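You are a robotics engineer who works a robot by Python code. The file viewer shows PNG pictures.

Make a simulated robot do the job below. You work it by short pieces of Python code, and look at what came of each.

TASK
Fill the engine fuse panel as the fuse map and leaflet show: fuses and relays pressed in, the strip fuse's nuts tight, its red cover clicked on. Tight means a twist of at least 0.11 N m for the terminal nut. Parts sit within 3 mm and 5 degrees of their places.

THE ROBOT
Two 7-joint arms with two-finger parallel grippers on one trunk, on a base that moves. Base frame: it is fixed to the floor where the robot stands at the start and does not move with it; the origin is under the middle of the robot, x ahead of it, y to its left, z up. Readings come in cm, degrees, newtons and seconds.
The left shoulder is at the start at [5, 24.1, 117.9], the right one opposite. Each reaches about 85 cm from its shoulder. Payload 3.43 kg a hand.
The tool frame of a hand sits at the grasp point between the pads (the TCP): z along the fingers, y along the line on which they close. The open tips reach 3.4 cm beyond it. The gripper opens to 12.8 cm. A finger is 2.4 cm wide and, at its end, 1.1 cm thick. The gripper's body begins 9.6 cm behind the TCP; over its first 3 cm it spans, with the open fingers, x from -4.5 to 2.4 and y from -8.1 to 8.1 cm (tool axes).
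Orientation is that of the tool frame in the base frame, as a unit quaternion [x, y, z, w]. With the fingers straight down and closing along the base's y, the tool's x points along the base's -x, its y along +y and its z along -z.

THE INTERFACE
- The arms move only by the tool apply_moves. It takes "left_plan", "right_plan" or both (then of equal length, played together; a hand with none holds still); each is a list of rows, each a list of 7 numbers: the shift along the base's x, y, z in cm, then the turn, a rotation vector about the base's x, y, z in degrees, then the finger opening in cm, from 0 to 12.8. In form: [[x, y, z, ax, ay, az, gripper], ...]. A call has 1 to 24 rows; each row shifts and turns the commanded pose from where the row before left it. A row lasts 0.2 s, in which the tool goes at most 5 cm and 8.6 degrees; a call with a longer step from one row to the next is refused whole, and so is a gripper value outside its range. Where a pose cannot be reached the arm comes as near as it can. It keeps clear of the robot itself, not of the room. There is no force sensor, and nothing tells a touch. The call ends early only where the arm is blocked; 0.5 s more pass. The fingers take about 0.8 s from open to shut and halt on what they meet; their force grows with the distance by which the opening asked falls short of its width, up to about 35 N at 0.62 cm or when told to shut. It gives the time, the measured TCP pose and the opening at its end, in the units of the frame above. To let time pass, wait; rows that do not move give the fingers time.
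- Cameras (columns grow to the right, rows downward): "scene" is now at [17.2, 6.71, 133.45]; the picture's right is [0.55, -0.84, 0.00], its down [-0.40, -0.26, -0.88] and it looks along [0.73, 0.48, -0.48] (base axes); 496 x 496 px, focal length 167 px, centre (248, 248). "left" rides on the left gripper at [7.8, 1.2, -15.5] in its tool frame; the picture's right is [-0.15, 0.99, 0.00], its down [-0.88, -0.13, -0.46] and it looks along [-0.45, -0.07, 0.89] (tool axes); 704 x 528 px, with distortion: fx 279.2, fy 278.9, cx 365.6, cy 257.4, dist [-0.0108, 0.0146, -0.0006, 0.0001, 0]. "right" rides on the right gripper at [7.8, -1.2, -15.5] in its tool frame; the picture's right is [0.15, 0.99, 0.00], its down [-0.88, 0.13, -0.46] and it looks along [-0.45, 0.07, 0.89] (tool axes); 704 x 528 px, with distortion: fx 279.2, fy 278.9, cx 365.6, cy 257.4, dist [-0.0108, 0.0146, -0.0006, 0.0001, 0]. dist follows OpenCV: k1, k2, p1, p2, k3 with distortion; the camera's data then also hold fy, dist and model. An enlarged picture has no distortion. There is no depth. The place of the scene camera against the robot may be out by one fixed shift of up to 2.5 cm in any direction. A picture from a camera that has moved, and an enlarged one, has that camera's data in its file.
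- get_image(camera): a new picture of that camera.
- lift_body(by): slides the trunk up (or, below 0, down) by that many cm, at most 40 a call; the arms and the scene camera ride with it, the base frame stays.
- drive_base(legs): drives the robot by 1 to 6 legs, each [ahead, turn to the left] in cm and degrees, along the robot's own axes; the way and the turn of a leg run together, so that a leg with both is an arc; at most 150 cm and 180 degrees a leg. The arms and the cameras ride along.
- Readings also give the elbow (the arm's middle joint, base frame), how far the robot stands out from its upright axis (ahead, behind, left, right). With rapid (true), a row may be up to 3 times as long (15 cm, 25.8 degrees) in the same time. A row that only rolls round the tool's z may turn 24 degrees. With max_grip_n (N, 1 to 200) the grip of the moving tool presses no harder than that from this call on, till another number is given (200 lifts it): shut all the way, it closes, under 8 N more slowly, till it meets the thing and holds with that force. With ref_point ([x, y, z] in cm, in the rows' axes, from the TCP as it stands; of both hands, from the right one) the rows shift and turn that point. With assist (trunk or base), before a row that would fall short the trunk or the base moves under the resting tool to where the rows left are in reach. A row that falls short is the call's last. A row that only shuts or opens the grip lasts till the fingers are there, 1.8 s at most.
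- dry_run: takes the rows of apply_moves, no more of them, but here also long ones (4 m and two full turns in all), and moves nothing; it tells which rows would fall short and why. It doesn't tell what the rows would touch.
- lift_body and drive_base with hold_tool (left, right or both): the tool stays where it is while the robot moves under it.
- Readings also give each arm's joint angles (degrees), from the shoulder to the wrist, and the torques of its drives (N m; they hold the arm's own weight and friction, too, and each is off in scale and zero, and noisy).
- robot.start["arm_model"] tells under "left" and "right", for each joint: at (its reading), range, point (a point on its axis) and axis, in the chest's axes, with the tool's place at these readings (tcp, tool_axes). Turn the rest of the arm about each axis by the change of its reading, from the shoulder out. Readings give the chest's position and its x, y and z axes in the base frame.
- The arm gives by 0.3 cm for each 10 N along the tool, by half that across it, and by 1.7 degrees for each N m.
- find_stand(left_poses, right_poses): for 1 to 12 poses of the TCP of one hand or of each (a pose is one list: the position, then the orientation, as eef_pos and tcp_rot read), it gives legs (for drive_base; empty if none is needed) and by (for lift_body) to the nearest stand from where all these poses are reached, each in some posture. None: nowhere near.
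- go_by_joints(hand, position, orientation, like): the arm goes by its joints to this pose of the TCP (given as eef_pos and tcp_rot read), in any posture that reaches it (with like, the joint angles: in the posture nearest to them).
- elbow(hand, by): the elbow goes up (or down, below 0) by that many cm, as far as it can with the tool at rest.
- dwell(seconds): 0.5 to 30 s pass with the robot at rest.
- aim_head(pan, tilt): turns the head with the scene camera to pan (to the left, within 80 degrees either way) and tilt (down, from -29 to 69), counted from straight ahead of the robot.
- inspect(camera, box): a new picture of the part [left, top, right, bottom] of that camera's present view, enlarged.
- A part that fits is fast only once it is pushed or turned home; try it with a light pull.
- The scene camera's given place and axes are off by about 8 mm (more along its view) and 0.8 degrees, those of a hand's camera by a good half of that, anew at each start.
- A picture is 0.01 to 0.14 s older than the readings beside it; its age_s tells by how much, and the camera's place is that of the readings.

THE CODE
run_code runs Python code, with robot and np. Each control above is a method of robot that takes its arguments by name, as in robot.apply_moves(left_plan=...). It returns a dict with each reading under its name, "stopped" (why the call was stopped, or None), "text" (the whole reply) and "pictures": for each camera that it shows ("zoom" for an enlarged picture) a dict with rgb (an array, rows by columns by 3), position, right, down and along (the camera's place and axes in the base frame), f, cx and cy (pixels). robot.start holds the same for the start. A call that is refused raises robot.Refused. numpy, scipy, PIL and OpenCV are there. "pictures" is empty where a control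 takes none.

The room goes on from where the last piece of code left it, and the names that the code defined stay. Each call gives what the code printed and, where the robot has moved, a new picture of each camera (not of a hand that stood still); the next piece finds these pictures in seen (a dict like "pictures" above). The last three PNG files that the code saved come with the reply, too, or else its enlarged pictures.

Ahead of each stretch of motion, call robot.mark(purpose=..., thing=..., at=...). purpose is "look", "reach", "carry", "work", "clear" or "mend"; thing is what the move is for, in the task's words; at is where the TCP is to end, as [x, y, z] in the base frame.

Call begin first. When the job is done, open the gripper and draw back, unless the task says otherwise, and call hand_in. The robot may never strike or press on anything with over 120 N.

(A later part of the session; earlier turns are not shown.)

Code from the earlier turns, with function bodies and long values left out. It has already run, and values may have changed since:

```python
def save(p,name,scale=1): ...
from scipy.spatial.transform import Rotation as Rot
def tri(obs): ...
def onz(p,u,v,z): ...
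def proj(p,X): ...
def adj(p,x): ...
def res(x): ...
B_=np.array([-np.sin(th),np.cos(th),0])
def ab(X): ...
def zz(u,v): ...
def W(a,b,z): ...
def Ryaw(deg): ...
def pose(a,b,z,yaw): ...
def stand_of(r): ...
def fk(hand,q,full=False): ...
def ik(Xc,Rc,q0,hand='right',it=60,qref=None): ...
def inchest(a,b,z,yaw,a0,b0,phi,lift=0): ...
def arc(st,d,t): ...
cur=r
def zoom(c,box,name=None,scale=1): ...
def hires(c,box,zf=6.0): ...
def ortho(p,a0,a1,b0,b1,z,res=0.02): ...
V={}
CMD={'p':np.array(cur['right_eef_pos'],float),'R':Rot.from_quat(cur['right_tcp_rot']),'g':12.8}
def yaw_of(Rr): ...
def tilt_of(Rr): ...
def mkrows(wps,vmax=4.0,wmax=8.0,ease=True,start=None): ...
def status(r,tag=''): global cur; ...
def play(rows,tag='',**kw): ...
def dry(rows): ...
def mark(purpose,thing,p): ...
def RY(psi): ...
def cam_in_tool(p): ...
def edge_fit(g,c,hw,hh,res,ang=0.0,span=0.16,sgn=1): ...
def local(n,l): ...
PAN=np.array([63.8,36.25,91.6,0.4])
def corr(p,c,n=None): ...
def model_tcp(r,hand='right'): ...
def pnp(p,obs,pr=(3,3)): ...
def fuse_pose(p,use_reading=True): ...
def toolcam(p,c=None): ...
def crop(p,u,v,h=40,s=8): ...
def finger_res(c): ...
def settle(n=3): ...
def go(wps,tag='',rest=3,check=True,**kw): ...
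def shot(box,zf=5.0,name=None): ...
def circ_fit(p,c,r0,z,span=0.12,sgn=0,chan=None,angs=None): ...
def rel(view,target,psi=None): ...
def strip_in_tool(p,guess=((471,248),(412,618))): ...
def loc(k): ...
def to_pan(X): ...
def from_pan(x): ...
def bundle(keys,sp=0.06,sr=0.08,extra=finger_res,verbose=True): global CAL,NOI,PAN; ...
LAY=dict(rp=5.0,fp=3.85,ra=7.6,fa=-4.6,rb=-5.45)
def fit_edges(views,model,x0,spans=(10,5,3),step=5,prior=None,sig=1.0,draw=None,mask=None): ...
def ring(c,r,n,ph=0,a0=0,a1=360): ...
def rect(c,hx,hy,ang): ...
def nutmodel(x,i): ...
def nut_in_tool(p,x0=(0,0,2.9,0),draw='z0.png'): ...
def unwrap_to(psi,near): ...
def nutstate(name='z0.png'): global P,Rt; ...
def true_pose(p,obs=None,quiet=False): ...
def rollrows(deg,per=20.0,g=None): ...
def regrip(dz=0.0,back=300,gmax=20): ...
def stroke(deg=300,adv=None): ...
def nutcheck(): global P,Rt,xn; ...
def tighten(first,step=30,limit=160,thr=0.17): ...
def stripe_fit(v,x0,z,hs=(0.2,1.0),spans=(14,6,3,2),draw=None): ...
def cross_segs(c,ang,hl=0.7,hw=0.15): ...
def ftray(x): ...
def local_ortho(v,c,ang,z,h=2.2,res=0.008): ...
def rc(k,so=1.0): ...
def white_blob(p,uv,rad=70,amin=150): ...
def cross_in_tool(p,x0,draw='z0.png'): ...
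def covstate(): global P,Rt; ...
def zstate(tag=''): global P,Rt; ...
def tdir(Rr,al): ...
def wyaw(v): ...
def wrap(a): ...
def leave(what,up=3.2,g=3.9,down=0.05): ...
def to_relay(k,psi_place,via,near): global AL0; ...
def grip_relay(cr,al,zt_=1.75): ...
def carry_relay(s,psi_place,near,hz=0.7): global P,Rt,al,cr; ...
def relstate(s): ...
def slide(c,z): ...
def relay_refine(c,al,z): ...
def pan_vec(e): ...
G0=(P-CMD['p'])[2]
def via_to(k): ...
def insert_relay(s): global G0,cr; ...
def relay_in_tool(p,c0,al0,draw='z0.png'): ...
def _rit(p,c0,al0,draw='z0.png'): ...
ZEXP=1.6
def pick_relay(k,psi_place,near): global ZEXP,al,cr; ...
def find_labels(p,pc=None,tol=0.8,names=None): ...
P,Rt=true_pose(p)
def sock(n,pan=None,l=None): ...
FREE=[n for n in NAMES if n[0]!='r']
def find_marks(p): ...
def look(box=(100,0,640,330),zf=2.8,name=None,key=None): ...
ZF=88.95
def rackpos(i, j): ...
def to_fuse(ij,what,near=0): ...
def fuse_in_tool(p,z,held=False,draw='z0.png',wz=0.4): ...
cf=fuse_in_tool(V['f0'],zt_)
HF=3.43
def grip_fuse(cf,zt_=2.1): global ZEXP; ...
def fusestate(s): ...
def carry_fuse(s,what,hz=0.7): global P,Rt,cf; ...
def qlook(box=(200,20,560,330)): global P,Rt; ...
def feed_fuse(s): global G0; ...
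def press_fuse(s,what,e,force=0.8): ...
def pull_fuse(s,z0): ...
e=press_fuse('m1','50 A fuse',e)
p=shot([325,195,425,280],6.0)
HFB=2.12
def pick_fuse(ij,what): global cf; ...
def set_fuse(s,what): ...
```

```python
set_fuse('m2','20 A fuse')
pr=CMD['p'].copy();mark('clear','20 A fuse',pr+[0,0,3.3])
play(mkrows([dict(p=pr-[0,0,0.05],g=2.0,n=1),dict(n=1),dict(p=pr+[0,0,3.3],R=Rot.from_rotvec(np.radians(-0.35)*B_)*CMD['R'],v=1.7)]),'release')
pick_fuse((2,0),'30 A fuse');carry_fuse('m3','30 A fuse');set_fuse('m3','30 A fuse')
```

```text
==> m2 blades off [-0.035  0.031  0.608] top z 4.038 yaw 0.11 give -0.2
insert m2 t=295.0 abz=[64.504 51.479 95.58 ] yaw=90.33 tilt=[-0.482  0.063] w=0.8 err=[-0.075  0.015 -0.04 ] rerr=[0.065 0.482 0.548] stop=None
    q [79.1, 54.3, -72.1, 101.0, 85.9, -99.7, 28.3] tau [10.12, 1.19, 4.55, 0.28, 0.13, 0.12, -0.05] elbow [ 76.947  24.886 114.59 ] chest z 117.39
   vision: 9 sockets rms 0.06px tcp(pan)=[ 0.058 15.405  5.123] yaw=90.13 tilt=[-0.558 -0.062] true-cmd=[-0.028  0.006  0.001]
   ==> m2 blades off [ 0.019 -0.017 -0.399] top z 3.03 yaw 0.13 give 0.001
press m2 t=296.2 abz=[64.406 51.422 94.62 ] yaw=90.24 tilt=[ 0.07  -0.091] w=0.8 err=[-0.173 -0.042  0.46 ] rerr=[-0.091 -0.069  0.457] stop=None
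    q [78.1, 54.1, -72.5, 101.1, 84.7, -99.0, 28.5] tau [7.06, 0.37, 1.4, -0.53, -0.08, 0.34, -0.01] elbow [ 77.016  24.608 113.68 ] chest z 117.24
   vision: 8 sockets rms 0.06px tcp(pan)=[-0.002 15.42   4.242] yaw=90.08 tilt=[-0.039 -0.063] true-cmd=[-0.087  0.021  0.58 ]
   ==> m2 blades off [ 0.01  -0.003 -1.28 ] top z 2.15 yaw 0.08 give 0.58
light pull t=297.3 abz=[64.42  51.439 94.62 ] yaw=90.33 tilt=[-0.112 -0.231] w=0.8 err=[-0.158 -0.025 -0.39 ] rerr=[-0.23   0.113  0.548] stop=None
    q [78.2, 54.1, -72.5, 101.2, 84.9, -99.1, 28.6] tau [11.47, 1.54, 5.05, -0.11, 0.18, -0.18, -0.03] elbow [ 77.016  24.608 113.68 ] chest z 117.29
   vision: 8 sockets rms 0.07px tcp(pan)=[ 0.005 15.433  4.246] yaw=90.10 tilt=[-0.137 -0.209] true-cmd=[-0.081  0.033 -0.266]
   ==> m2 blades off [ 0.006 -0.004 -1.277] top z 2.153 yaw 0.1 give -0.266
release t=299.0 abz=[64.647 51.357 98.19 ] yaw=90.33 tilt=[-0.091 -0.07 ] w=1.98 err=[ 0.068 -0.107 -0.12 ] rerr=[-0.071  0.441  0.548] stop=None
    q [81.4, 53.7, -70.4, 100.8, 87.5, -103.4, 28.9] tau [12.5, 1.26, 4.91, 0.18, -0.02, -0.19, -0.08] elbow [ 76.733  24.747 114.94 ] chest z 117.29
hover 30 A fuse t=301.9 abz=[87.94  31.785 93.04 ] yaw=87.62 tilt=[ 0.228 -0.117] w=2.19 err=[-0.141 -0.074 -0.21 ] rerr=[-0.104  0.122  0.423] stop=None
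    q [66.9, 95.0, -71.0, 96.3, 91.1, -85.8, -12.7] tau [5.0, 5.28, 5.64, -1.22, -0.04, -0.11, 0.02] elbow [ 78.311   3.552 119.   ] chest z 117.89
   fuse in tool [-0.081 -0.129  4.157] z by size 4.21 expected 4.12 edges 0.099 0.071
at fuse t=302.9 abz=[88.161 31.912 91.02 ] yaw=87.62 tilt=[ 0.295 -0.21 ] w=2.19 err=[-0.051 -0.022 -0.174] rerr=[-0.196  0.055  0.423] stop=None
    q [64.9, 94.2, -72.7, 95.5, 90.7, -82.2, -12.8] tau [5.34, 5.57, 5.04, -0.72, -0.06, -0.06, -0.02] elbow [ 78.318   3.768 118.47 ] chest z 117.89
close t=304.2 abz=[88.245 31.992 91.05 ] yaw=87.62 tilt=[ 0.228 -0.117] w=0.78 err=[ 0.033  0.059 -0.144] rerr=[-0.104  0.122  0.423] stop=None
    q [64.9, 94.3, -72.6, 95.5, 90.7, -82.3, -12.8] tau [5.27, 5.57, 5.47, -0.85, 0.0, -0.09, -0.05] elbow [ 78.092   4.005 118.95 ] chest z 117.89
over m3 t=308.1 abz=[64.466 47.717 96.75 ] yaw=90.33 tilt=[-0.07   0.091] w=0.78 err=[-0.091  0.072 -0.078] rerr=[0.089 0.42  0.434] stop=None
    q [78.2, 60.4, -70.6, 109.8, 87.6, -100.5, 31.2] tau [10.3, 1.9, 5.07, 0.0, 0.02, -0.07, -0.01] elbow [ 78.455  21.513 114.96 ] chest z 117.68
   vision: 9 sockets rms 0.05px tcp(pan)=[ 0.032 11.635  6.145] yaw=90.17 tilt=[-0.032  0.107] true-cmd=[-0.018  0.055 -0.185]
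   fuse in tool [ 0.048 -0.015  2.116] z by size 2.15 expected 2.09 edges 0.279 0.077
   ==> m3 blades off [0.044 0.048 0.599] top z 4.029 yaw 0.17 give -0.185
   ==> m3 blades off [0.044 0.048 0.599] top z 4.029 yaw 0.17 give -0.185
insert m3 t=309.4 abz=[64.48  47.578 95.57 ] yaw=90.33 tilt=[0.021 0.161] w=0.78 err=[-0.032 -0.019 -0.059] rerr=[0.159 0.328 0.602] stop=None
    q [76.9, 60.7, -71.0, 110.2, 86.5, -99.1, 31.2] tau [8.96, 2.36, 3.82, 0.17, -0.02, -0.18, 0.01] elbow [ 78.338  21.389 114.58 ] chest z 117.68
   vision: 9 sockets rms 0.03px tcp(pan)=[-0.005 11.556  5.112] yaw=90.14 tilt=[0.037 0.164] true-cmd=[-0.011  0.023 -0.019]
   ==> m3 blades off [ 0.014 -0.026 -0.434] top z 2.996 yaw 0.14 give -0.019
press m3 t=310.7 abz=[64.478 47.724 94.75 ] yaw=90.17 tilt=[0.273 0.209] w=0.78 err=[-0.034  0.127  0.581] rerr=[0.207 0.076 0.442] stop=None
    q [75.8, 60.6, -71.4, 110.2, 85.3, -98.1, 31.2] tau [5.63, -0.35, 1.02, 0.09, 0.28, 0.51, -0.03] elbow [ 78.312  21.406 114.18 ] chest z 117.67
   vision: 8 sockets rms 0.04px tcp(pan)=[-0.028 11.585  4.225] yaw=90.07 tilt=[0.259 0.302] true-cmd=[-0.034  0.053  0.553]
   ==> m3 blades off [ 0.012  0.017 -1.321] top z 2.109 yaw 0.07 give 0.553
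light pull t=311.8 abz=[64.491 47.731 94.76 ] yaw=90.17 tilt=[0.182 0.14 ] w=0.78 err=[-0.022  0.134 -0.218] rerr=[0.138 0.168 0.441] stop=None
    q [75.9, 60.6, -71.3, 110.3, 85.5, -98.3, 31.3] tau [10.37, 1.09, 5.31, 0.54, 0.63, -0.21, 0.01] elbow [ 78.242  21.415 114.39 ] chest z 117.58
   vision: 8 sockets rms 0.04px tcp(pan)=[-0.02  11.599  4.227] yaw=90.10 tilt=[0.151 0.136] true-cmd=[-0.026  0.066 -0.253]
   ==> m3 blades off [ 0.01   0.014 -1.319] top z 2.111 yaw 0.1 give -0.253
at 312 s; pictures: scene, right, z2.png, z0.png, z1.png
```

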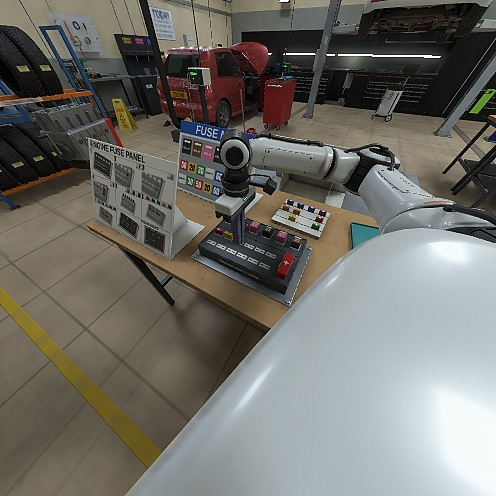

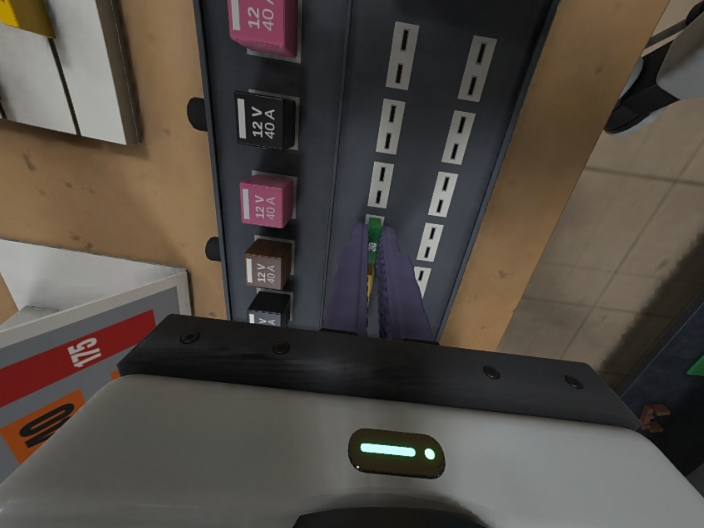

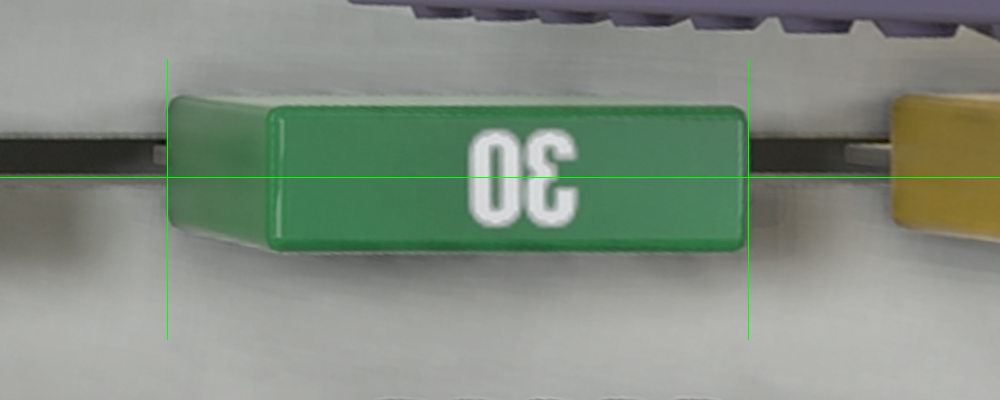

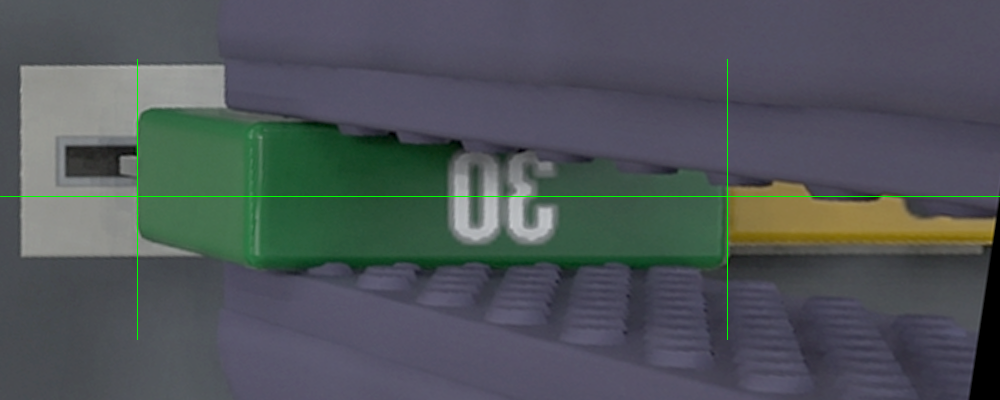

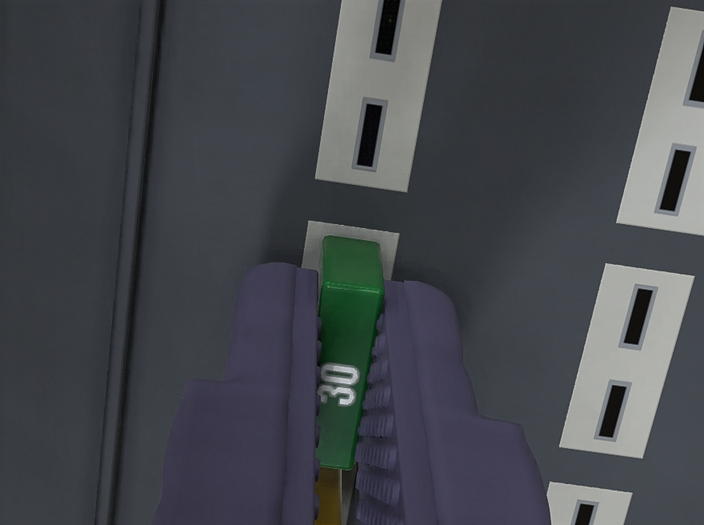

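```python
leave('30 A fuse',up=3.3,g=2.0)
pick_fuse((0,2),'60 A fuse');carry_fuse('m5','60 A fuse');set_fuse('m5','60 A fuse')
```

```text
release t=313.5 abz=[64.336 47.545 98.33 ] yaw=90.17 tilt=[0.182 0.14 ] w=2.0 err=[-0.176 -0.052  0.052] rerr=[0.138 0.168 0.441] stop=None
    q [79.2, 60.1, -68.9, 110.1, 88.7, -102.8, 31.7] tau [10.2, 1.61, 5.03, -0.12, -0.08, -0.02, 0.01] elbow [ 78.435  21.705 115.04 ] chest z 117.59
hover 60 A fuse t=316.6 abz=[98.458 41.052 93.1  ] yaw=88.04 tilt=[-0.116 -0.228] w=2.18 err=[-0.033  0.038 -0.15 ] rerr=[-0.214  0.468  0.834] stop=None
    q [75.8, 66.4, -66.7, 47.8, 78.9, -93.9, -34.8] tau [10.28, 3.8, 3.46, 0.24, -0.07, -0.02, 0.06] elbow [ 79.21   18.416 115.22 ] chest z 117.86
   fuse in tool [-0.125 -0.085  4.191] z by size 4.24 expected 4.16 edges 0.115 0.069
at fuse t=317.6 abz=[98.541 41.091 91.02 ] yaw=87.87 tilt=[-0.185 -0.136] w=2.18 err=[-0.038 -0.044 -0.139] rerr=[-0.121  0.535  0.674] stop=None
    q [75.0, 65.9, -70.3, 46.5, 81.5, -90.4, -35.1] tau [10.77, 3.15, 3.84, 0.01, -0.04, -0.06, 0.02] elbow [ 78.846  18.453 114.89 ] chest z 117.87
close t=318.9 abz=[98.502 41.102 91.05 ] yaw=88.03 tilt=[ 0.32  -0.048] w=0.78 err=[-0.077 -0.033 -0.109] rerr=[-0.037  0.03   0.835] stop=None
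    q [74.7, 66.6, -70.2, 47.8, 81.5, -90.0, -34.4] tau [10.91, 3.45, 3.61, 0.03, -0.06, -0.06, -0.01] elbow [ 79.092  17.982 114.81 ] chest z 117.87
over m5 t=322.8 abz=[64.498 39.864 96.65 ] yaw=90.58 tilt=[ 0.26  -0.524] w=0.78 err=[-0.084 -0.081 -0.178] rerr=[-0.528  0.093  0.684] stop=None
    q [72.1, 73.3, -65.7, 125.4, 90.1, -99.2, 33.7] tau [8.15, 2.93, 4.86, -0.22, 0.02, -0.12, 0.02] elbow [ 79.611  14.401 115.49 ] chest z 118.09
   vision: 6 sockets rms 0.08px tcp(pan)=[-0.029  3.872  6.134] yaw=90.40 tilt=[ 0.177 -0.288] true-cmd=[-0.079 -0.008 -0.196]
   fuse in tool [-0.006 -0.015  2.11 ] z by size 2.14 expected 2.09 edges 0.115 0.087
   ==> m5 blades off [ 0.003 -0.     0.594] top z 4.024 yaw 0.4 give -0.196
   ==> m5 blades off [ 0.003 -0.     0.594] top z 4.024 yaw 0.4 give -0.196
insert m5 t=324.1 abz=[64.549 39.974 95.59 ] yaw=90.07 tilt=[ 0.209 -0.273] w=0.78 err=[-0.031  0.029 -0.044] rerr=[-0.274  0.142  0.579] stop=None
    q [70.7, 73.5, -66.4, 125.5, 88.5, -97.7, 33.9] tau [6.83, 2.5, 3.69, -0.87, 0.03, -0.03, -0.03] elbow [ 79.667  14.417 115.38 ] chest z 118.09
   vision: 6 sockets rms 0.07px tcp(pan)=[-0.028  3.894  5.071] yaw=89.91 tilt=[ 0.202 -0.278] true-cmd=[-0.076  0.014 -0.065]
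   ==> m5 blades off [ 0.006  0.023 -0.469] top z 2.961 yaw -0.09 give -0.065
press m5 t=325.4 abz=[64.503 39.842 94.68 ] yaw=90.01 tilt=[ 0.321 -0.043] w=0.78 err=[-0.077 -0.103  0.506] rerr=[-0.044  0.029  0.511] stop=None
    q [69.4, 73.7, -66.9, 125.6, 87.1, -96.2, 33.7] tau [3.59, 1.92, 0.94, -0.51, -0.23, 0.45, 0.06] elbow [ 79.135  13.908 115.14 ] chest z 118.13
   vision: 6 sockets rms 0.08px tcp(pan)=[-0.034  3.872  4.188] yaw=89.92 tilt=[ 0.268 -0.021] true-cmd=[-0.082 -0.008  0.512]
   ==> m5 blades off [ 0.007  0.026 -1.352] top z 2.078 yaw -0.08 give 0.512
light pull t=326.5 abz=[64.515 39.849 94.68 ] yaw=90.23 tilt=[ 0.209 -0.273] w=0.78 err=[-0.065 -0.096 -0.272] rerr=[-0.274  0.142  0.74 ] stop=None
    q [69.5, 73.7, -66.8, 125.6, 87.4, -96.4, 33.8] tau [7.54, 2.31, 4.38, -0.68, -0.03, -0.15, 0.04] elbow [ 79.135  13.908 115.14 ] chest z 118.18
   vision: 6 sockets rms 0.08px tcp(pan)=[-0.027  3.878  4.197] yaw=89.96 tilt=[ 0.142 -0.104] true-cmd=[-0.074 -0.002 -0.257]
   ==> m5 blades off [ 0.002  0.024 -1.343] top z 2.087 yaw -0.04 give -0.257
at 327 s; pictures: scene, right, z2.png, z0.png, z1.png
```

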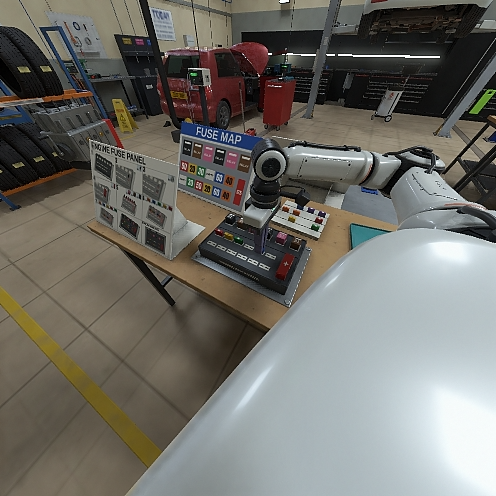

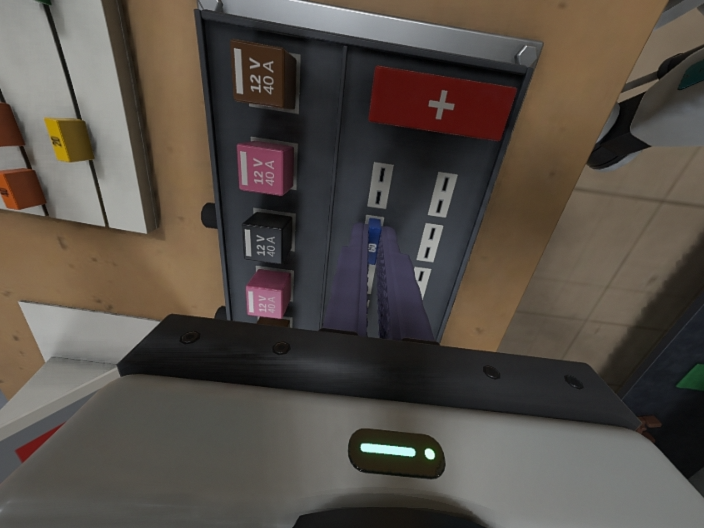

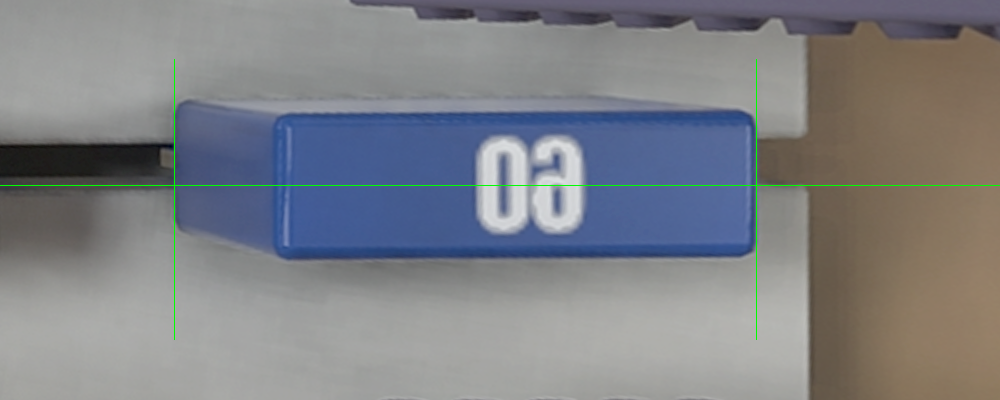

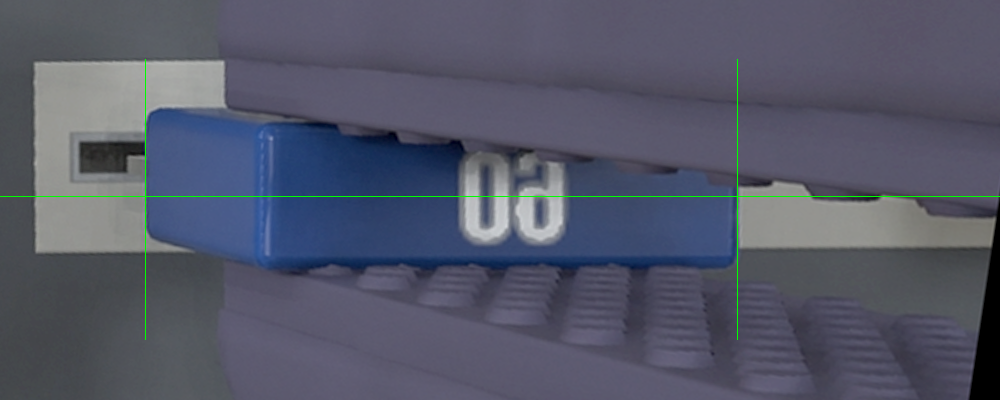

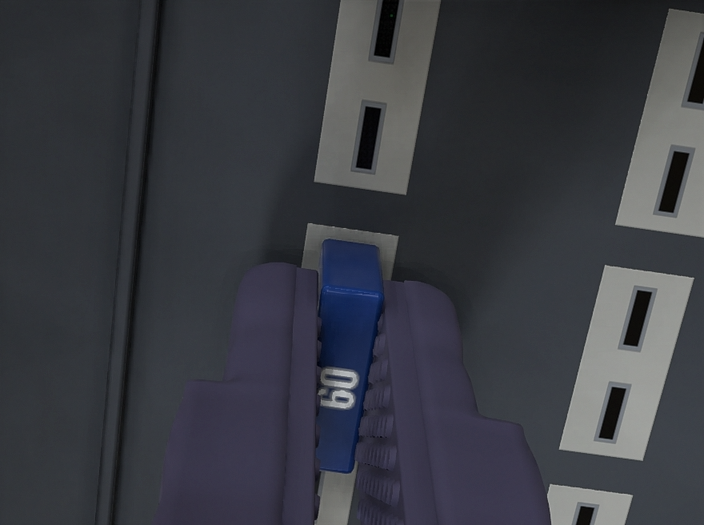

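```python
leave('60 A fuse',up=3.3,g=2.0)
pick_fuse((0,1),'40 A fuse');carry_fuse('m6','40 A fuse');set_fuse('m6','40 A fuse')
```

```text
release t=328.0 abz=[64.665 39.943 97.96 ] yaw=90.17 tilt=[ 0.3   -0.203] w=1.98 err=[ 0.085 -0.002 -0.292] rerr=[-0.205  0.051  0.671] stop=None
    q [76.3, 73.5, -67.3, 125.2, 92.3, -100.2, 34.3] tau [7.82, 1.38, 4.9, -1.02, 0.09, -0.19, -0.01] elbow [ 79.848  14.512 116.29 ] chest z 118.13
hover 40 A fuse t=330.9 abz=[93.451 41.199 93.07 ] yaw=88.03 tilt=[ 0.18  -0.437] w=2.19 err=[-0.044 -0.033 -0.18 ] rerr=[-0.425  0.173  0.834] stop=None
    q [70.7, 72.6, -65.5, 66.9, 82.1, -93.5, -21.9] tau [9.62, 4.48, 4.87, 0.25, -0.04, -0.08, 0.07] elbow [ 79.389  14.73  115.29 ] chest z 118.13
   fuse in tool [-0.112 -0.111  4.159] z by size 4.17 expected 4.15 edges 0.085 0.059
at fuse t=331.9 abz=[93.594 41.306 90.93 ] yaw=88.03 tilt=[ 0.18  -0.437] w=2.19 err=[-0.015 -0.033 -0.262] rerr=[-0.425  0.173  0.834] stop=None
    q [72.3, 72.5, -71.3, 65.8, 84.2, -89.7, -22.2] tau [9.47, 3.84, 4.95, 0.01, -0.04, -0.05, -0.08] elbow [ 79.34   14.816 114.96 ] chest z 117.88
close t=333.2 abz=[93.597 41.315 90.93 ] yaw=87.71 tilt=[ 0.179 -0.437] w=0.79 err=[-0.013 -0.023 -0.262] rerr=[-0.424  0.173  0.512] stop=None
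    q [72.2, 72.5, -71.2, 65.8, 84.1, -89.7, -22.1] tau [10.02, 3.97, 4.62, -0.04, -0.04, -0.1, -0.05] elbow [ 79.34   14.816 114.96 ] chest z 117.88
over m6 t=336.9 abz=[64.597 36.148 96.48 ] yaw=90.33 tilt=[0. 0.] w=0.79 err=[ 0.002  0.053 -0.348] rerr=[-0.002  0.35   0.434] stop=None
    q [70.9, 81.5, -64.6, 132.5, 92.4, -96.7, 33.6] tau [6.91, 2.97, 4.18, -0.76, 0.03, -0.16, -0.01] elbow [ 79.408  10.259 116.62 ] chest z 117.88
   vision: 4 sockets rms 0.03px tcp(pan)=[-0.024  0.037  6.056] yaw=90.07 tilt=[-0.06  0.06] true-cmd=[-0.075  0.007 -0.274]
   fuse in tool [ 0.007 -0.015  2.081] z by size 2.16 expected 2.03 edges 0.138 0.114
   ==> m6 blades off [-0.015  0.035  0.545] top z 3.975 yaw 0.07 give -0.274
   ==> m6 blades off [-0.015  0.035  0.545] top z 3.975 yaw 0.07 give -0.274
insert m6 t=338.2 abz=[64.591 35.932 95.63 ] yaw=90.17 tilt=[-0.07   0.091] w=0.79 err=[-0.02  -0.127 -0.052] rerr=[0.09  0.419 0.345] stop=None
    q [69.4, 81.8, -65.5, 132.7, 90.7, -94.9, 33.4] tau [5.57, 2.79, 3.39, -0.51, -0.02, -0.2, -0.03] elbow [ 79.306   9.81  116.57 ] chest z 117.88
   vision: 4 sockets rms 0.05px tcp(pan)=[-0.009 -0.009  5.031] yaw=90.04 tilt=[-0.046  0.159] true-cmd=[-0.075 -0.004 -0.153]
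   ==> m6 blades off [ 0.001 -0.001 -0.48 ] top z 2.95 yaw 0.04 give -0.153
press m6 t=339.5 abz=[64.505 36.038 94.76 ] yaw=90.24 tilt=[0.182 0.14 ] w=0.79 err=[-0.106 -0.021  0.538] rerr=[0.137 0.168 0.415] stop=None
    q [68.2, 81.7, -66.1, 132.6, 89.2, -93.8, 33.3] tau [1.84, 1.65, 0.15, -0.69, -0.19, 0.29, 0.02] elbow [ 79.568  10.008 116.08 ] chest z 117.93
   vision: 4 sockets rms 0.03px tcp(pan)=[-0.03   0.     4.192] yaw=90.03 tilt=[0.167 0.153] true-cmd=[-0.095  0.005  0.467]
   ==> m6 blades off [ 0.001  0.008 -1.319] top z 2.111 yaw 0.03 give 0.467
light pull t=340.6 abz=[64.53  36.052 94.77 ] yaw=90.33 tilt=[ 0.14  -0.182] w=0.79 err=[-0.081 -0.007 -0.263] rerr=[-0.184  0.211  0.505] stop=None
    q [68.2, 81.7, -66.0, 132.7, 89.4, -93.9, 33.3] tau [5.85, 3.29, 3.9, -0.31, -0.02, -0.2, 0.03] elbow [ 79.568  10.008 116.08 ] chest z 117.82
   vision: 4 sockets rms 0.06px tcp(pan)=[-0.014  0.013  4.192] yaw=90.05 tilt=[-0.014  0.005] true-cmd=[-0.079  0.018 -0.344]
   ==> m6 blades off [-0.     0.006 -1.319] top z 2.111 yaw 0.05 give -0.344
at 341 s; pictures: scene, right, z2.png, z0.png, z1.png
```

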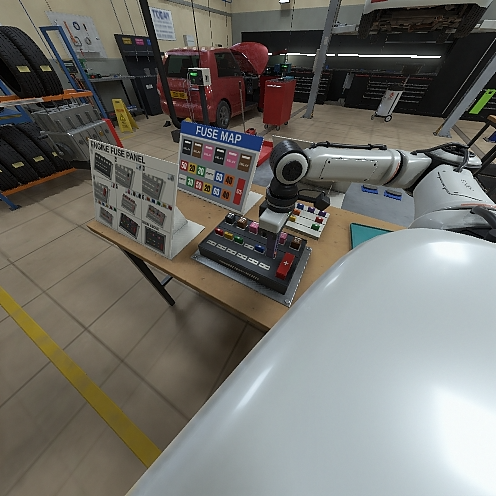

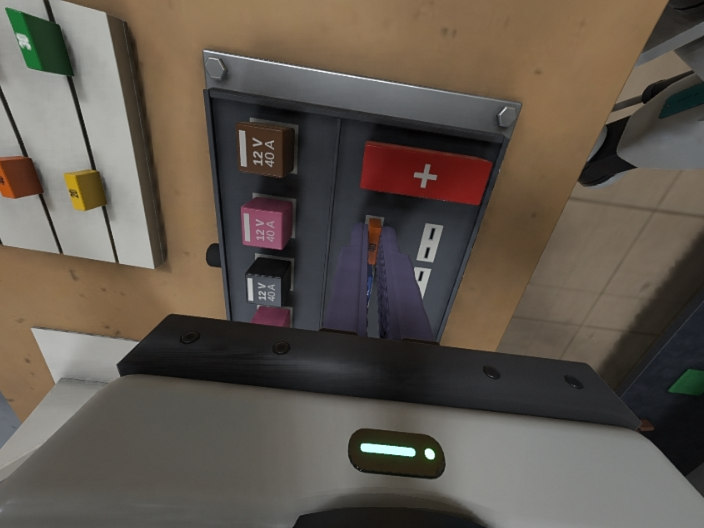

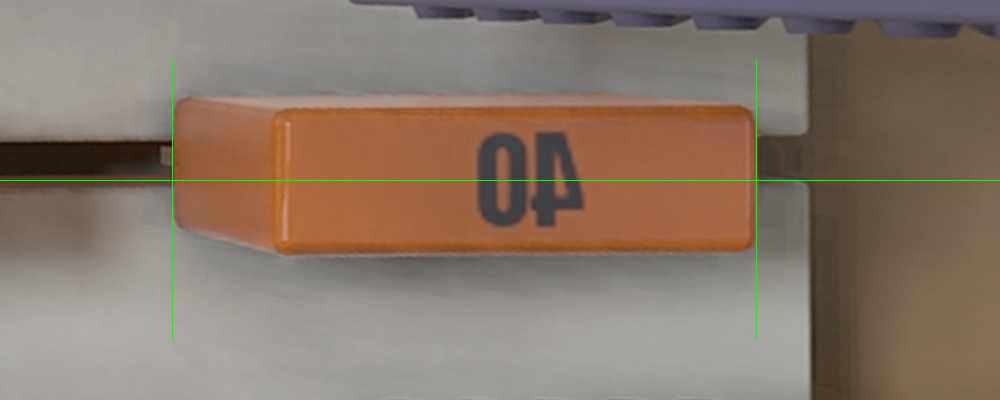

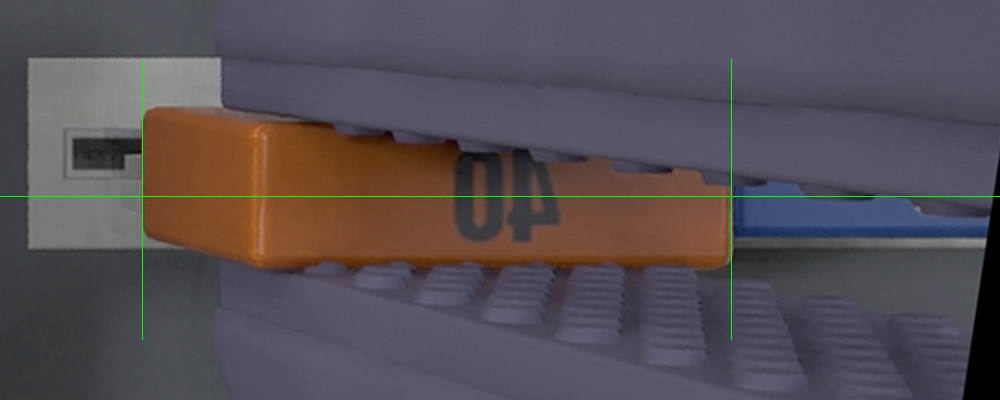

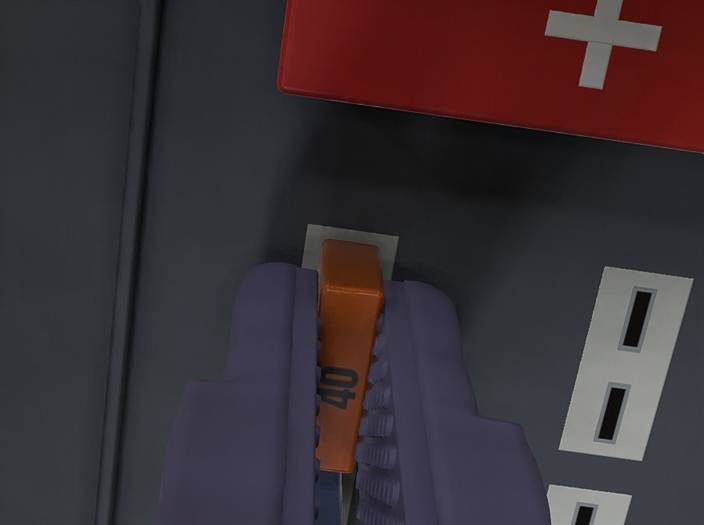

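```python
def qlook(box=(110,10,520,330)):
    global P,Rt
    P,Rt=look(box=box,zf=2.8)
leave('40 A fuse',up=3.3,g=2.0)
pick_fuse((3,0),'30 A fuse');carry_fuse('f2','30 A fuse');set_fuse('f2','30 A fuse')
leave('30 A fuse',up=3.3,g=2.0)
pick_fuse((3,1),'50 A fuse');carry_fuse('f3','50 A fuse');set_fuse('f3','50 A fuse')
```

```text
release t=342.2 abz=[64.648 35.989 98.26 ] yaw=90.33 tilt=[0. 0.] w=2.0 err=[ 0.037 -0.07  -0.073] rerr=[-0.002  0.35   0.506] stop=None
    q [74.1, 81.6, -65.0, 132.3, 94.5, -98.3, 33.6] tau [6.53, 1.58, 4.55, -0.86, -0.03, -0.19, -0.01] elbow [ 79.444  10.394 117.23 ] chest z 118.14
hover 30 A fuse t=344.7 abz=[87.828 27.101 92.8  ] yaw=88.03 tilt=[ 0.044 -0.252] w=2.18 err=[-0.044  0.037 -0.45 ] rerr=[-0.24   0.308  0.834] stop=None
    q [71.6, 103.2, -78.3, 101.2, 92.7, -83.3, -16.4] tau [3.72, 4.45, 5.43, -0.67, -0.06, -0.12, 0.02] elbow [ 76.505  -0.424 119.82 ] chest z 118.03
   fuse in tool [-0.033 -0.118  3.945] z by size 4.06 expected 3.87 edges 0.097 0.063
at fuse t=345.6 abz=[87.976 27.112 91.04 ] yaw=88.03 tilt=[ 0.112 -0.345] w=2.18 err=[-0.011  0.021 -0.366] rerr=[-0.332  0.24   0.834] stop=None
    q [70.2, 102.6, -80.3, 100.6, 92.3, -79.9, -16.4] tau [3.41, 4.26, 5.31, -0.76, -0.09, -0.05, 0.0] elbow [ 76.69   -0.391 119.71 ] chest z 118.03
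close t=346.8 abz=[87.974 27.102 91.05 ] yaw=88.03 tilt=[ 0.112 -0.345] w=0.8 err=[-0.014  0.011 -0.356] rerr=[-0.332  0.24   0.834] stop=None
    q [70.2, 102.6, -80.3, 100.6, 92.3, -79.9, -16.4] tau [3.76, 4.24, 5.19, -0.66, -0.04, -0.08, -0.02] elbow [ 76.69   -0.391 119.71 ] chest z 118.03
over f2 t=351.1 abz=[59.922 51.511 96.54 ] yaw=90.33 tilt=[-0.091 -0.07 ] w=0.8 err=[-0.022  0.032 -0.288] rerr=[-0.072  0.441  0.433] stop=None
    q [78.5, 49.5, -70.6, 105.0, 85.5, -102.0, 36.7] tau [12.11, 1.48, 5.43, 0.09, -0.02, -0.07, -0.01] elbow [ 76.26   26.896 113.98 ] chest z 117.72
   vision: 6 sockets rms 0.05px tcp(pan)=[-4.549 15.484  6.039] yaw=90.10 tilt=[-0.118 -0.042] true-cmd=[ 0.     0.055 -0.291]
   fuse in tool [-0.026 -0.015  2.146] z by size 2.23 expected 2.09 edges 0.092 0.07
   ==> f2 blades off [0.054 0.106 0.464] top z 3.894 yaw 0.1 give -0.291
   ==> f2 blades off [0.054 0.106 0.464] top z 3.894 yaw 0.1 give -0.291
insert f2 t=352.4 abz=[59.891 51.437 95.55 ] yaw=90.33 tilt=[-0.161  0.021] w=0.8 err=[ 0.001  0.064 -0.214] rerr=[0.02  0.511 0.535] stop=None
    q [77.4, 49.8, -71.0, 105.4, 84.6, -101.0, 36.8] tau [10.82, 1.73, 4.11, -0.23, -0.14, -0.11, 0.01] elbow [ 76.213  26.609 113.68 ] chest z 117.73
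   vision: 6 sockets rms 0.07px tcp(pan)=[-4.599 15.363  5.128] yaw=90.07 tilt=[-0.113  0.029] true-cmd=[ 0.005  0.039 -0.139]
   ==> f2 blades off [ 0.005 -0.008 -0.448] top z 2.982 yaw 0.07 give -0.139
press f2 t=353.7 abz=[59.87  51.473 94.77 ] yaw=90.17 tilt=[0.252 0.049] w=0.8 err=[-0.02   0.101  0.466] rerr=[0.047 0.098 0.374] stop=None
    q [76.4, 49.7, -71.4, 105.4, 83.4, -100.2, 36.8] tau [6.48, 0.15, 0.7, -0.73, -0.14, 0.35, -0.01] elbow [ 76.18  26.68 113.08] chest z 117.57
   vision: 6 sockets rms 0.05px tcp(pan)=[-4.631 15.369  4.261] yaw=90.01 tilt=[0.23 0.07] true-cmd=[-0.027  0.046  0.455]
   ==> f2 blades off [ 0.006  0.002 -1.314] top z 2.116 yaw 0.01 give 0.455
light pull t=354.8 abz=[59.875 51.493 94.77 ] yaw=90.24 tilt=[ 0.23  -0.112] w=0.8 err=[-0.015  0.12  -0.35 ] rerr=[-0.114  0.12   0.443] stop=None
    q [76.7, 49.8, -72.2, 105.4, 83.6, -99.7, 36.8] tau [11.68, 0.9, 4.81, -0.2, -0.01, -0.16, -0.04] elbow [ 76.157  26.976 113.55 ] chest z 117.89
   vision: 6 sockets rms 0.06px tcp(pan)=[-4.626 15.385  4.268] yaw=90.05 tilt=[ 0.163 -0.127] true-cmd=[-0.022  0.062 -0.354]
   ==> f2 blades off [ 0.005 -0.001 -1.307] top z 2.123 yaw 0.05 give -0.354
release t=356.5 abz=[59.922 51.283 98.1  ] yaw=90.24 tilt=[ 0.23  -0.112] w=2.0 err=[ 0.032 -0.089 -0.32 ] rerr=[-0.114  0.12   0.443] stop=None
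    q [79.8, 49.4, -70.0, 105.3, 86.6, -103.6, 37.4] tau [12.33, 0.55, 5.36, 0.08, 0.03, -0.19, 0.0] elbow [ 75.796  26.867 114.69 ] chest z 117.9
hover 50 A fuse t=359.9 abz=[92.995 26.971 92.9  ] yaw=87.78 tilt=[ 0.339 -0.462] w=2.19 err=[ 0.128  0.126 -0.35 ] rerr=[-0.449  0.013  0.583] stop=None
    q [65.7, 99.4, -72.3, 88.4, 93.7, -84.2, -25.2] tau [4.68, 6.35, 5.45, -0.32, -0.1, -0.09, -0.04] elbow [ 77.753   1.04  119.45 ] chest z 117.6
   fuse in tool [-0.062 -0.028  3.982] z by size 4.03 expected 3.95 edges 0.099 0.08
at fuse t=360.8 abz=[92.941 26.851 91.12 ] yaw=87.78 tilt=[ 0.154 -0.597] w=2.19 err=[ 0.047 -0.055 -0.248] rerr=[-0.584  0.198  0.583] stop=None
    q [64.2, 99.0, -74.2, 88.1, 93.9, -80.8, -25.1] tau [3.99, 6.64, 4.98, -0.69, 0.03, -0.02, -0.07] elbow [ 77.519   1.933 119.44 ] chest z 117.6
close t=362.0 abz=[92.963 26.814 91.13 ] yaw=87.87 tilt=[ 0.043 -0.253] w=0.82 err=[ 0.068 -0.092 -0.238] rerr=[-0.239  0.308  0.673] stop=None
    q [64.2, 99.1, -74.3, 88.1, 94.1, -80.6, -25.2] tau [4.14, 6.64, 5.3, -0.99, 0.02, -0.02, -0.01] elbow [ 77.588   1.541 119.28 ] chest z 117.6
over f3 t=366.3 abz=[59.893 47.706 96.46 ] yaw=90.49 tilt=[ 0.119 -0.342] w=0.82 err=[-0.064  0.076 -0.368] rerr=[-0.345  0.233  0.593] stop=None
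    q [75.6, 55.1, -68.9, 113.8, 86.2, -102.0, 39.7] tau [10.44, 1.66, 4.95, 0.07, 0.01, -0.11, 0.01] elbow [ 77.351  24.123 114.17 ] chest z 118.17
   vision: 7 sockets rms 0.08px tcp(pan)=[-4.587 11.596  5.943] yaw=90.25 tilt=[ 0.119 -0.307] true-cmd=[-0.037  0.016 -0.387]
   fuse in tool [-0.023 -0.015  2.106] z by size 2.07 expected 2.13 edges 0.151 0.079
   ==> f3 blades off [0.039 0.039 0.406] top z 3.836 yaw 0.25 give -0.387
   ==> f3 blades off [0.039 0.039 0.406] top z 3.836 yaw 0.25 give -0.387
insert f3 t=367.6 abz=[59.813 47.603 95.53 ] yaw=90.49 tilt=[ 0.14  -0.181] w=0.82 err=[-0.104  0.013 -0.291] rerr=[-0.184  0.211  0.846] stop=None
    q [74.5, 55.3, -69.3, 114.0, 85.2, -101.0, 39.6] tau [9.72, 1.79, 4.26, 0.15, -0.06, -0.17, 0.06] elbow [ 77.008  23.854 113.98 ] chest z 118.18
   vision: 6 sockets rms 0.07px tcp(pan)=[-4.622 11.549  5.102] yaw=90.23 tilt=[ 0.109 -0.218] true-cmd=[-0.033  0.008 -0.221]
   ==> f3 blades off [ 0.003  0.001 -0.434] top z 2.996 yaw 0.23 give -0.221
press f3 t=368.9 abz=[59.916 47.523 94.74 ] yaw=90.49 tilt=[ 0.161 -0.021] w=0.82 err=[-0.001 -0.067  0.379] rerr=[-0.024  0.189  0.847] stop=None
    q [73.4, 55.3, -69.7, 113.9, 84.0, -99.9, 39.4] tau [5.17, 0.88, 0.96, -0.56, -0.23, 0.49, -0.09] elbow [ 77.119  23.803 113.54 ] chest z 118.25
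   vision: 6 sockets rms 0.07px tcp(pan)=[-4.63  11.557  4.207] yaw=90.19 tilt=[ 0.198 -0.075] true-cmd=[-0.041  0.016  0.343]
   ==> f3 blades off [ 0.004  0.023 -1.329] top z 2.101 yaw 0.19 give 0.343
light pull t=370.0 abz=[59.931 47.54  94.74 ] yaw=90.49 tilt=[ 0.049 -0.251] w=0.82 err=[ 0.014 -0.05  -0.422] rerr=[-0.254  0.303  0.846] stop=None
    q [73.5, 55.3, -69.6, 114.0, 84.2, -100.1, 39.4] tau [11.66, 2.11, 5.6, 0.09, -0.04, -0.21, -0.06] elbow [ 77.385  23.523 113.52 ] chest z 118.16
   vision: 6 sockets rms 0.07px tcp(pan)=[-4.618 11.569  4.209] yaw=90.21 tilt=[ 0.061 -0.225] true-cmd=[-0.028  0.029 -0.456]
   ==> f3 blades off [ 0.003  0.021 -1.328] top z 2.102 yaw 0.21 give -0.456
at 370 s; pictures: scene, right, z2.png, z0.png, z1.png
```

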